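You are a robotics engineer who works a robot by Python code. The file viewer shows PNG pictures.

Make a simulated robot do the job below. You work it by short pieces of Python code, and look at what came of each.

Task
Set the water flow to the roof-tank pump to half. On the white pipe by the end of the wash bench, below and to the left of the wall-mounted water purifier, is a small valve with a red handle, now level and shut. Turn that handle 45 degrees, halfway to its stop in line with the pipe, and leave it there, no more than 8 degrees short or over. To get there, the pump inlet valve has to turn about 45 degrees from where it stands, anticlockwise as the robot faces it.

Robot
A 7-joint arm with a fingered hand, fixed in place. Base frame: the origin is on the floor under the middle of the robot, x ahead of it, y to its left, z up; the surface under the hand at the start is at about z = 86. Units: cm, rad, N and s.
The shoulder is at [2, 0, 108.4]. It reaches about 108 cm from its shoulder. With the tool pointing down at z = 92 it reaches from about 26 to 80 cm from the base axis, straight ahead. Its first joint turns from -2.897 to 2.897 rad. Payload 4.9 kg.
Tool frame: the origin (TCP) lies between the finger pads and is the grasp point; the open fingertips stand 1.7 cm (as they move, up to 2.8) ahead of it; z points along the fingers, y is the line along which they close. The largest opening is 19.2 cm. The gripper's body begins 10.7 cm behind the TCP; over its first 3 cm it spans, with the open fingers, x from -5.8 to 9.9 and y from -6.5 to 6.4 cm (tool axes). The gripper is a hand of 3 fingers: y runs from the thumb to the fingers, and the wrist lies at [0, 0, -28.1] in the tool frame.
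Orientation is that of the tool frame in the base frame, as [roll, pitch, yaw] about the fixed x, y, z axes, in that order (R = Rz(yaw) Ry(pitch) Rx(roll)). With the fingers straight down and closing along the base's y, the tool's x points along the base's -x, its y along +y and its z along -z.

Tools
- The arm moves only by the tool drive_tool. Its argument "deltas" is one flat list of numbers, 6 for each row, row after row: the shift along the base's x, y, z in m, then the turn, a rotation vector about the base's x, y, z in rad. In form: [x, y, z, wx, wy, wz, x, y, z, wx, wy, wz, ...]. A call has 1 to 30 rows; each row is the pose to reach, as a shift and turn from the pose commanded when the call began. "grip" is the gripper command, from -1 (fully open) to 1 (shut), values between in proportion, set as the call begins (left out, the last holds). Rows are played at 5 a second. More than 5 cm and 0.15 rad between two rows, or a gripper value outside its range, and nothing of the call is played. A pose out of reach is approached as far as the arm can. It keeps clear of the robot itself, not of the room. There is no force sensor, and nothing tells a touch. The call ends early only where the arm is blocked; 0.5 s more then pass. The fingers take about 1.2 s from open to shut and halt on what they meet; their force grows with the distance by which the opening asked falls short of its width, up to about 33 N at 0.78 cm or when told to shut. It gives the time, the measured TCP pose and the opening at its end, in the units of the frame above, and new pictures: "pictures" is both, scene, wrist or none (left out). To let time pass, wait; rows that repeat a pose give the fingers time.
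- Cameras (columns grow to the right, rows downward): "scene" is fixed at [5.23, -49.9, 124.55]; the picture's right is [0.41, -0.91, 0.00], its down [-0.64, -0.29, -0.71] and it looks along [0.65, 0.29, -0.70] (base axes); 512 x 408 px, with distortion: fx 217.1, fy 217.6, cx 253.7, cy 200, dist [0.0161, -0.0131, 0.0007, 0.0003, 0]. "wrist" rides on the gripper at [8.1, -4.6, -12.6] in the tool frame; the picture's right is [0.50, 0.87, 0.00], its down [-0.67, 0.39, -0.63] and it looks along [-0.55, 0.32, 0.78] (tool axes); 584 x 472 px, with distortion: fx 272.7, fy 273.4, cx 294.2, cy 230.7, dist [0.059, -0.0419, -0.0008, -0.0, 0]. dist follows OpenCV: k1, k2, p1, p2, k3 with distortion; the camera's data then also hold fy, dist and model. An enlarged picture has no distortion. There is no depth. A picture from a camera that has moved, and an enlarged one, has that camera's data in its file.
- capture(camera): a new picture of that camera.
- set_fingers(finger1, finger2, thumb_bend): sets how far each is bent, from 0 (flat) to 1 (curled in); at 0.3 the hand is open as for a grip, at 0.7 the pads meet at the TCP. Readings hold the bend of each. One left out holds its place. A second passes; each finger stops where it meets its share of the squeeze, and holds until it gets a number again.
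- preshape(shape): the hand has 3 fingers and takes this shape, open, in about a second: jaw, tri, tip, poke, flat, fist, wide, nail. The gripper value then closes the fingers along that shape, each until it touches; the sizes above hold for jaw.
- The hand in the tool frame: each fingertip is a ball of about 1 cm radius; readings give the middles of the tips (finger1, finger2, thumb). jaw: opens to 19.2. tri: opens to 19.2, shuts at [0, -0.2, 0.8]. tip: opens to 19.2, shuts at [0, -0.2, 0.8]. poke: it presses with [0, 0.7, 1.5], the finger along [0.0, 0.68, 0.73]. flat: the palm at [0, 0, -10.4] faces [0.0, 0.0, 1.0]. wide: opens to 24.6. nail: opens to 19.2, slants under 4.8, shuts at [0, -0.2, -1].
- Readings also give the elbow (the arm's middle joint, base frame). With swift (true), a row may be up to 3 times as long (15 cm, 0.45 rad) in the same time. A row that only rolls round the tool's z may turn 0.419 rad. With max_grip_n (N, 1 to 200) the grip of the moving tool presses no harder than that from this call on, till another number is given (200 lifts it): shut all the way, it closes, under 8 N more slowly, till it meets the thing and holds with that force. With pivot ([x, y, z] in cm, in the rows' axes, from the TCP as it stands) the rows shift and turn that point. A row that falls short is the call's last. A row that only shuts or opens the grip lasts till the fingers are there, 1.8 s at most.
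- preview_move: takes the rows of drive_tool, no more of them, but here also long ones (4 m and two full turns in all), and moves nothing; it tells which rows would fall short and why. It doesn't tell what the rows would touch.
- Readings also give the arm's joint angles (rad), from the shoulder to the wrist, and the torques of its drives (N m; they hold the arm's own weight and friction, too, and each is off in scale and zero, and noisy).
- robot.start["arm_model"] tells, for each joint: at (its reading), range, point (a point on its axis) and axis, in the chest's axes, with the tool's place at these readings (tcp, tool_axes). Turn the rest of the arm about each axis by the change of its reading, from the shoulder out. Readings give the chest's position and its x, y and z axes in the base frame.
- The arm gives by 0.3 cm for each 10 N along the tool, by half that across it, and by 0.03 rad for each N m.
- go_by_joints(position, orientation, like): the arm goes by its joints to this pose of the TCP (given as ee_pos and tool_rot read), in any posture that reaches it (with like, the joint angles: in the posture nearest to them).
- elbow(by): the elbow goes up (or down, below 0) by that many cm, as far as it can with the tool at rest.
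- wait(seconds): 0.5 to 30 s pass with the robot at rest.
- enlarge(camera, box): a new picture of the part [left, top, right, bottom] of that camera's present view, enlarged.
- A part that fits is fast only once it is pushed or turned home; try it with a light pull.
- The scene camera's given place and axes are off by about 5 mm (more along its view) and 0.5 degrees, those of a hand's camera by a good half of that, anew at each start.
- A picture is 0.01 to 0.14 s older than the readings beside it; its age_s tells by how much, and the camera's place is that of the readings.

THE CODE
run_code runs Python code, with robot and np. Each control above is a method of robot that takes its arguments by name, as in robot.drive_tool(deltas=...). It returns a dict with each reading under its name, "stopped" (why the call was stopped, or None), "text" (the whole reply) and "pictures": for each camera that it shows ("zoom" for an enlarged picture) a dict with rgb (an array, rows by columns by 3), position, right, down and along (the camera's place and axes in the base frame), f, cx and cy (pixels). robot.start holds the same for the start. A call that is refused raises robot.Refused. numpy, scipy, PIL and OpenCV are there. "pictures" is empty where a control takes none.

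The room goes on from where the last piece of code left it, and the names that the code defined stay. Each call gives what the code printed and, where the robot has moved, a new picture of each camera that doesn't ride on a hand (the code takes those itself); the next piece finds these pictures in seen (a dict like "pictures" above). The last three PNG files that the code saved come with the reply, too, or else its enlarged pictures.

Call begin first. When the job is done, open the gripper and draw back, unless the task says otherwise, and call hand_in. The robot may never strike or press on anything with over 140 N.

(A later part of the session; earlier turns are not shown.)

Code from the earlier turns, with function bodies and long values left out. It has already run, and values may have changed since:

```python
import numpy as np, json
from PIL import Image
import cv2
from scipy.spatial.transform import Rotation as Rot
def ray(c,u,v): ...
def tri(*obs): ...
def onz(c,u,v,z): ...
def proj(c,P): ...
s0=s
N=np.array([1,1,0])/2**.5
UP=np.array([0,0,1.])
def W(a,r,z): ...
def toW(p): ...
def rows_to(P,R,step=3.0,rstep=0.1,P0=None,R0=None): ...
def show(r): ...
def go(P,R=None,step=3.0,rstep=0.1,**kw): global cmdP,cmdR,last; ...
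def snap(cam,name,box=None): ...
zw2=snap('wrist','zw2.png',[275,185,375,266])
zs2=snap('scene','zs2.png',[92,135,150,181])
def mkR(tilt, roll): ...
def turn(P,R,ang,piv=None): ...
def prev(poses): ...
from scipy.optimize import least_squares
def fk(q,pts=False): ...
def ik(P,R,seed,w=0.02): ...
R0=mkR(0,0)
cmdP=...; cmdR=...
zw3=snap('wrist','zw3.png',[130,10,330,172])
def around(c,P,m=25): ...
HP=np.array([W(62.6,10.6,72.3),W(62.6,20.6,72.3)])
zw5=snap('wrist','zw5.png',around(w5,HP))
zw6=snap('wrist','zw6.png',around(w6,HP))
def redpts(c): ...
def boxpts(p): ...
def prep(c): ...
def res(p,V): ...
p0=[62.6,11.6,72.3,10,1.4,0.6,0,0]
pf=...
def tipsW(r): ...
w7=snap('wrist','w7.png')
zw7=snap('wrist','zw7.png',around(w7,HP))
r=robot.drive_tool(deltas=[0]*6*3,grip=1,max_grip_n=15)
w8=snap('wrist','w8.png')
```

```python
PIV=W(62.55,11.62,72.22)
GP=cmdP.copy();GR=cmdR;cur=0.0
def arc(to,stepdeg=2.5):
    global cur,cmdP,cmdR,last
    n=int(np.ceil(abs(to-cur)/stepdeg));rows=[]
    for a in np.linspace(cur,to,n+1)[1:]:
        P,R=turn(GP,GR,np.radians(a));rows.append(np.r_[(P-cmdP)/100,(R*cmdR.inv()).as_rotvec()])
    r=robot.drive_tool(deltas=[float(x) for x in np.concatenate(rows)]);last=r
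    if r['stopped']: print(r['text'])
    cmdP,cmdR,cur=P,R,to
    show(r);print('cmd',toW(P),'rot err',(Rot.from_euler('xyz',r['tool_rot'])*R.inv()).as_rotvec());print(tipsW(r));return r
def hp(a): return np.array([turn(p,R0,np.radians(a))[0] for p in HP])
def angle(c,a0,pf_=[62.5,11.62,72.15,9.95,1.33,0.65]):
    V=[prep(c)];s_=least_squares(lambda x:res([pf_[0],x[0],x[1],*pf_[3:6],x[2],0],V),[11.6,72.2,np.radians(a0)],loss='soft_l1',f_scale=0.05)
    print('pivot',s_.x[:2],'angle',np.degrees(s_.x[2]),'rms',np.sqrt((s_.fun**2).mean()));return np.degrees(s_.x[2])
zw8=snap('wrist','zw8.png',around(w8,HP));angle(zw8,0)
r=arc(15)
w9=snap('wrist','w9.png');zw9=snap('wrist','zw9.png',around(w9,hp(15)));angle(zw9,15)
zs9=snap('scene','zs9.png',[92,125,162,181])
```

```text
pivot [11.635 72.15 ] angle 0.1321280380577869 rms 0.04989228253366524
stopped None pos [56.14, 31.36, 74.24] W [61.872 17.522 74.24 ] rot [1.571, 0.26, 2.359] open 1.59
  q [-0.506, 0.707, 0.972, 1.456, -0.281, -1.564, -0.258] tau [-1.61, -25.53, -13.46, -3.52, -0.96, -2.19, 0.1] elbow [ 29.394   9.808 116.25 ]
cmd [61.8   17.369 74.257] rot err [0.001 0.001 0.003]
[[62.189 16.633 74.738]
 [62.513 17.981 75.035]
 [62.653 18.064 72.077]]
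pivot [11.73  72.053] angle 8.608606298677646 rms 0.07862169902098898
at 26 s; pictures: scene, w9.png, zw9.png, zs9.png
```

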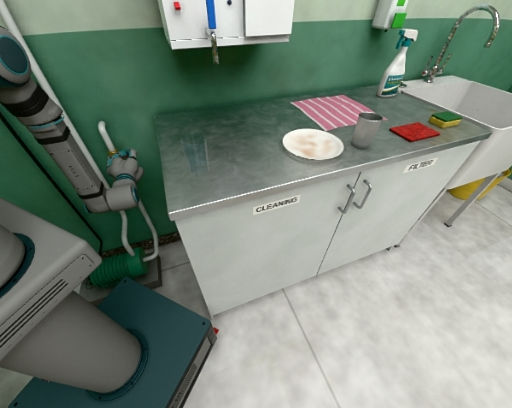

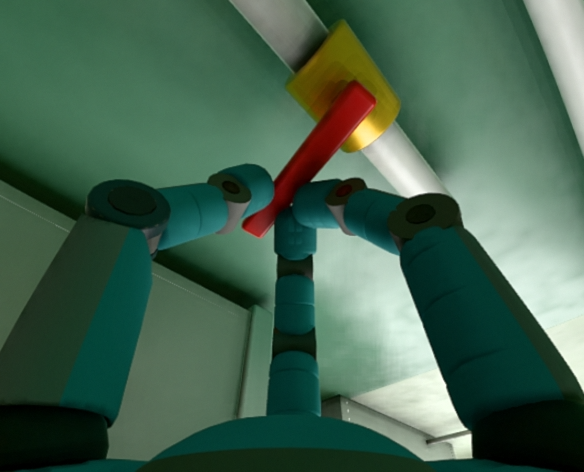

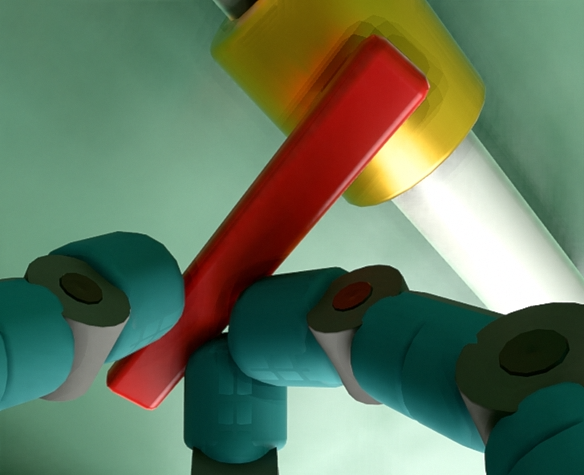

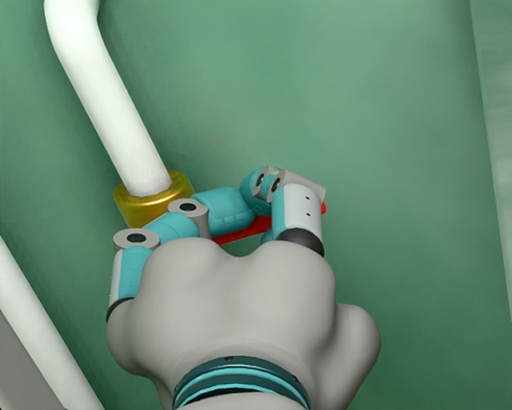

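```python
r=arc(32)
w9=snap('wrist','w9.png');zw9=snap('wrist','zw9.png',around(w9,hp(26)));angle(zw9,26)
zs9=snap('scene','zs9.png',[92,120,162,176])
```

```text
stopped None pos [55.45, 31.87, 75.81] W [61.745 16.674 75.81 ] rot [1.575, 0.555, 2.354] open 1.59
  q [-0.532, 0.641, 0.984, 1.499, -0.248, -1.552, -0.552] tau [-2.56, -24.74, -13.0, -2.69, -1.56, -1.9, 0.12] elbow [ 29.239   8.337 117.6  ]
cmd [61.8   16.522 75.849] rot err [-0.     0.005 -0.004]
[[62.07  15.68  76.028]
 [62.387 16.886 76.703]
 [62.513 17.827 73.896]]
pivot [11.931 72.072] angle 27.286611409813506 rms 1.1102329763339067
at 28 s; pictures: scene, w9.png, zw9.png, zs9.png
```

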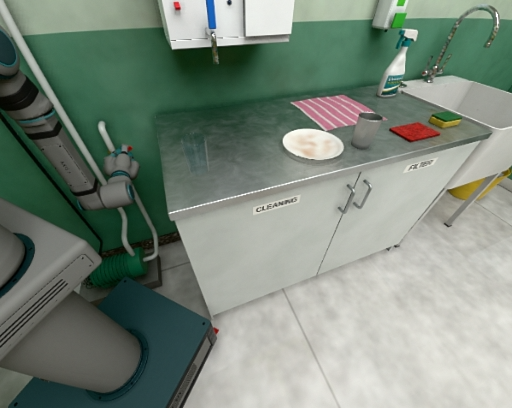

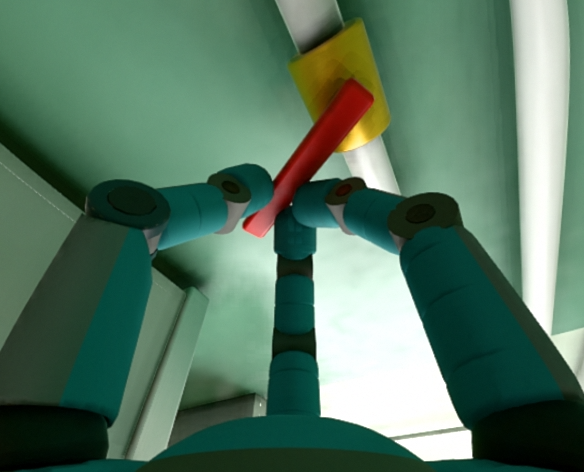

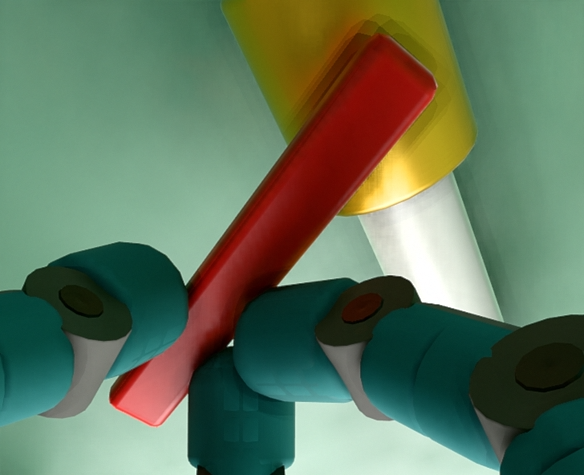

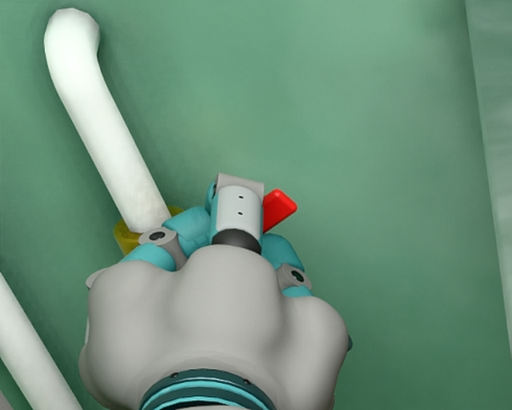

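```python
def redpts(c):
    im=c['rgb'].astype(int);m=((im[...,0]>70)&(im[...,0]-im[...,1]>55)&(im[...,1]-im[...,2]<22)).astype(np.uint8)
    m=cv2.morphologyEx(m,cv2.MORPH_OPEN,np.ones((3,3),np.uint8))
    m=cv2.morphologyEx(m,cv2.MORPH_CLOSE,np.ones((7,7),np.uint8))
    cs,_=cv2.findContours(m,cv2.RETR_EXTERNAL,cv2.CHAIN_APPROX_NONE)
    return np.concatenate([k[:,0] for k in cs if cv2.contourArea(k)>300]).astype(float)
angle(zw8,0);angle(zw9,26)
r=arc(51)
w10=snap('wrist','w9.png');zw10=snap('wrist','zw9.png',around(w10,hp(45)));angle(zw10,45)
zs10=snap('scene','zs9.png',[92,120,162,176])
```

```text
pivot [11.636 72.144] angle -0.24486144150886474 rms 0.03144667602263444
pivot [11.981 71.948] angle 26.623530407908852 rms 0.0230621587214334
stopped None pos [54.51, 32.93, 77.16] W [61.829 15.259 77.16 ] rot [1.569, 0.89, 2.348] open 1.59
  q [-0.574, 0.586, 0.998, 1.532, -0.208, -1.55, -0.887] tau [-2.83, -23.34, -12.69, -2.57, -1.79, -1.58, 0.09] elbow [ 28.758   7.163 119.21 ]
cmd [61.8   15.073 77.247] rot err [ 0.001 -0.001 -0.007]
[[62.156 14.25  77.04 ]
 [62.469 15.168 78.075]
 [62.599 16.979 75.734]]
pivot [11.989 71.861] angle 47.20023147982791 rms 0.027116066697584307
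at 29 s; pictures: scene, w9.png, zw9.png, zs9.png
```

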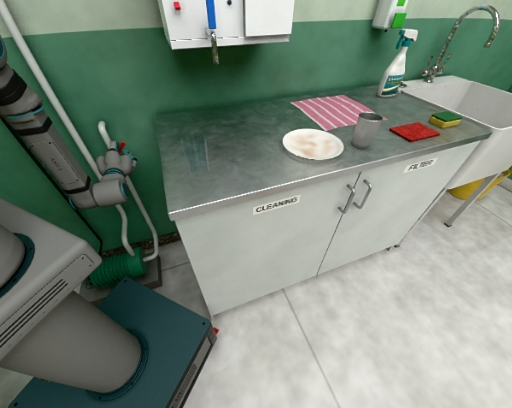

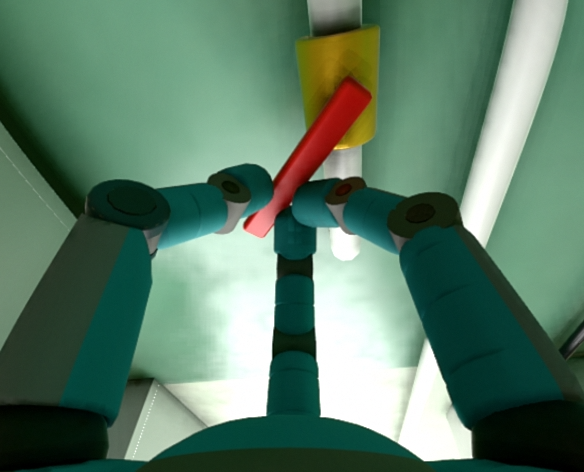

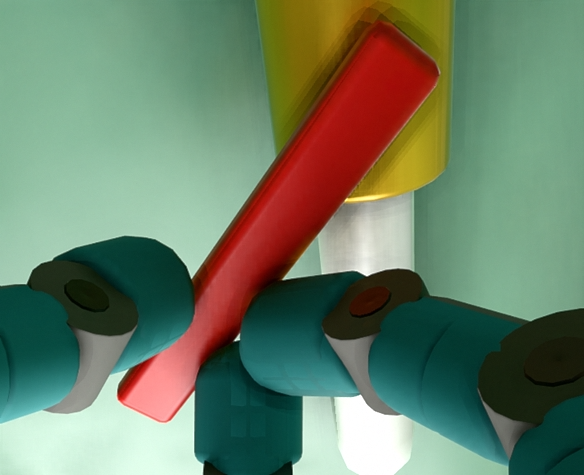

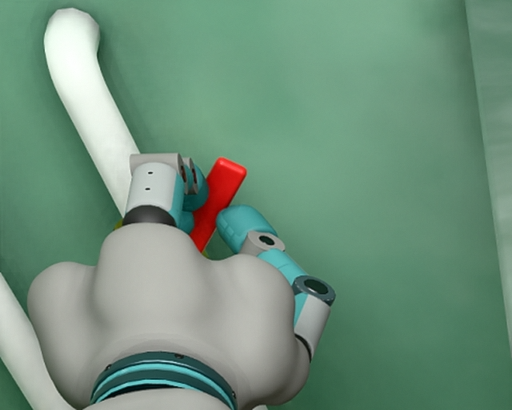

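```python
r=robot.drive_tool(deltas=[0]*6*5,grip=0.48);show(r);print(tipsW(r),r['fingertips'])
w11=snap('wrist','w9.png');zw11=snap('wrist','zw9.png',around(w11,hp(45)));angle(zw11,45)
if r['opening']>3.8:
    r=go(cmdP-7*N,cmdR,step=1.0)
    w12=snap('wrist','w12.png');zw12=snap('wrist','zw12.png',around(w12,hp(45)));angle(zw12,45)
```

```text
stopped None pos [54.23, 32.98, 77.18] W [61.667 15.026 77.18 ] rot [1.568, 0.889, 2.357] open 5.02
  q [-0.576, 0.588, 0.998, 1.532, -0.211, -1.548, -0.885] tau [-0.07, -22.68, -13.02, -2.67, 0.04, -1.41, 0.11] elbow [ 28.871   7.121 119.15 ]
[[62.359 11.795 75.9  ]
 [62.512 15.596 80.632]
 [62.459 17.743 74.962]] [[3.03, 1.7, 0.7], [-3.04, 1.73, 0.85], [0.01, -3.51, 0.78]]
pivot [12.109 71.916] angle 47.25261618887554 rms 0.03392340958885051
stopped None pos [49.34, 28.2, 77.22] W [54.829 14.948 77.22 ] rot [1.57, 0.889, 2.355] open 5.02
  q [-0.52, 0.515, 1.079, 1.66, -0.267, -1.677, -0.918] tau [0.04, -19.3, -11.12, -1.38, 0.05, -1.5, 0.05] elbow [ 27.379   8.613 120.03 ]
pivot [12.097 71.899] angle 47.028850350568156 rms 0.04021717773775378
at 33 s; pictures: scene, zw9.png, w12.png, zw12.png
```

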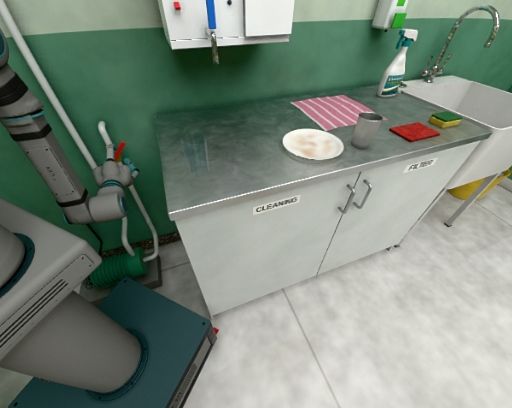

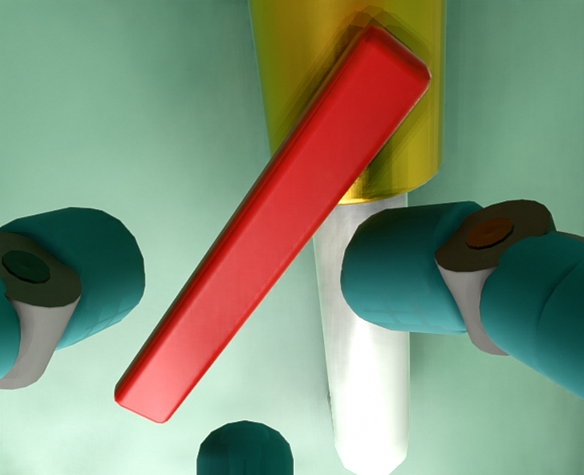

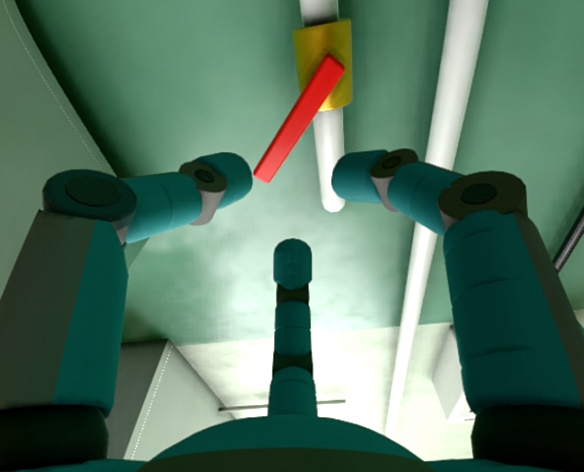

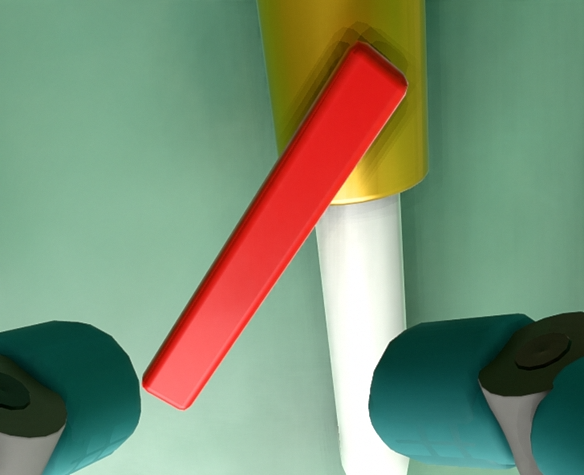

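```python
r=go(W(52,13,90),mkR(0.5,0),step=2,rstep=0.08)
r=go(W(48,12,95),mkR(0.65,0),step=2,rstep=0.08,grip=-1)
robot.wait(seconds=3)
zs13=snap('scene','zs13.png',[92,128,150,174]);angle(zs13,45);angle(zs2,0)
w13=snap('wrist','w13.png')
s13=snap('scene','s13.png');Image.fromarray(np.hstack([s0['rgb'],s13['rgb']])).resize((1792,714),Image.LANCZOS).save('s13.png')
```

```text
stopped None pos [46.08, 27.55, 89.93] W [52.064 13.103 89.93 ] rot [2.074, -0.002, 2.357] open 5.02
  q [-0.597, -0.169, 0.583, 2.379, -0.251, -0.726, 0.099] tau [0.06, -11.58, -12.99, -6.57, -0.29, -1.16, 0.18] elbow [  8.994   3.083 140.93 ]
stopped None pos [42.47, 25.42, 94.96] W [48.005 12.056 94.96 ] rot [2.216, -0.004, 2.352] open 19.06
  q [-0.6, -0.579, 0.62, 2.463, -0.496, -0.314, 0.367] tau [0.24, -6.02, -12.87, -9.68, -0.53, -1.11, 0.16] elbow [ -3.564   0.396 141.18 ]
pivot [11.38  72.296] angle 46.74919351224668 rms 0.08010538627620499
pivot [11.408 72.231] angle 0.16627247678478424 rms 0.06295413705195303
at 40 s; pictures: scene, zs13.png, w13.png, s13.png
```

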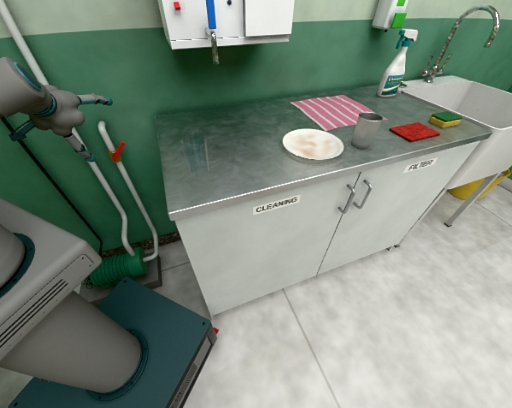

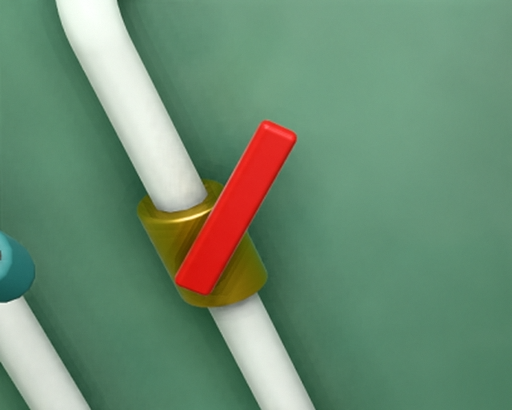

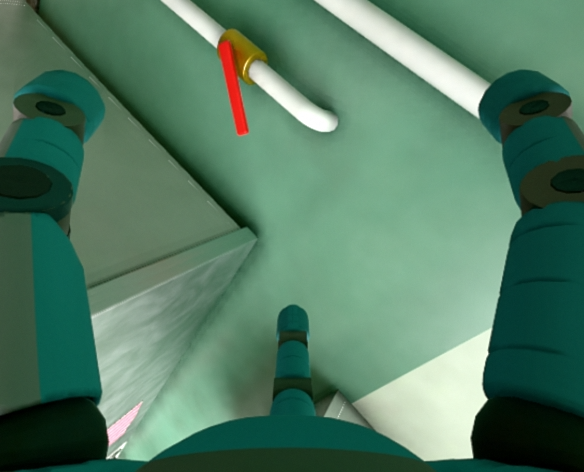

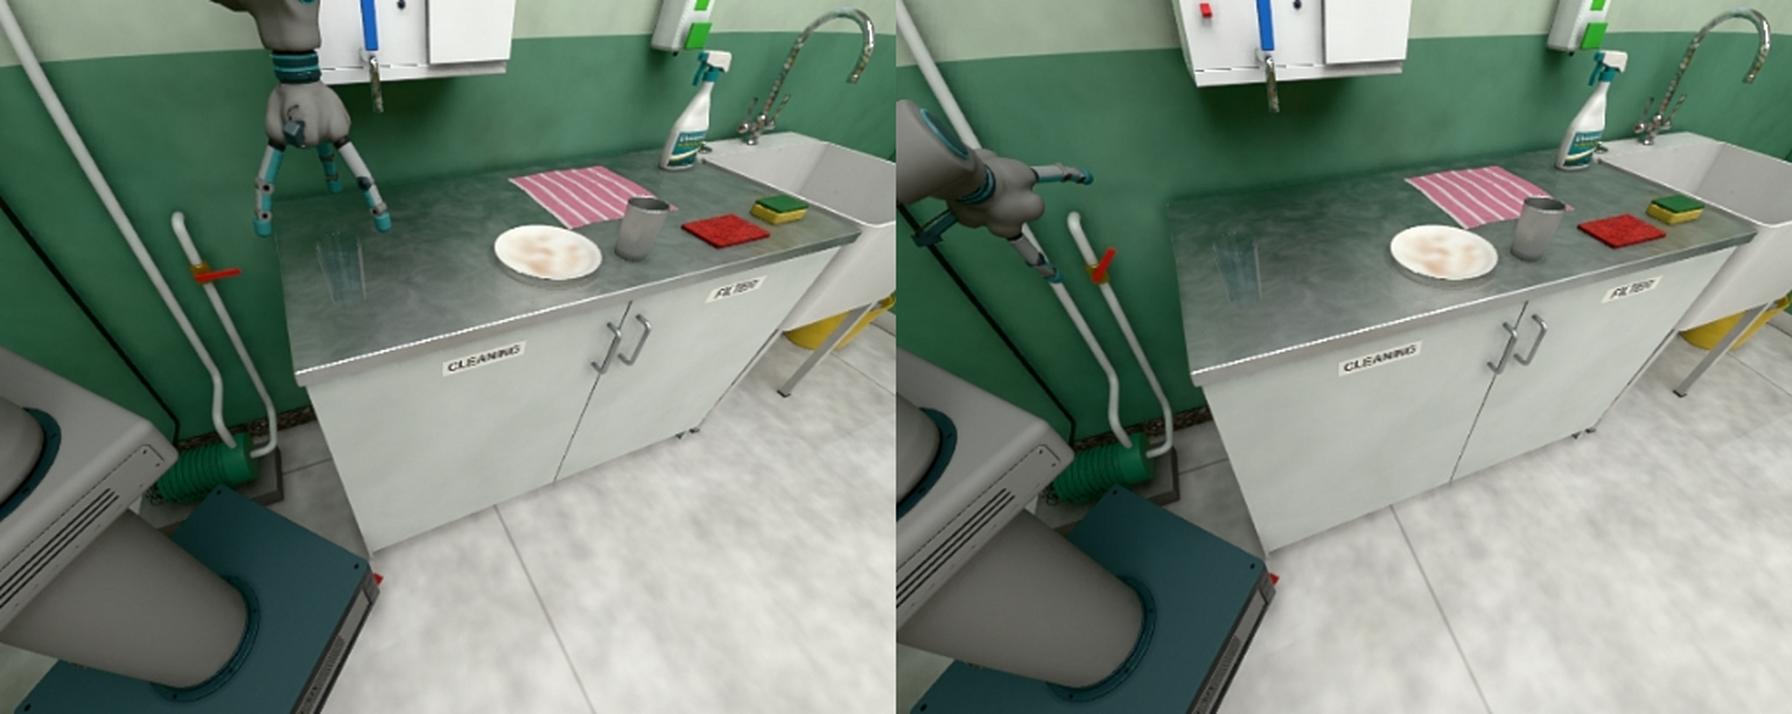

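Request:
hand_in()

```text
Handed in.
```

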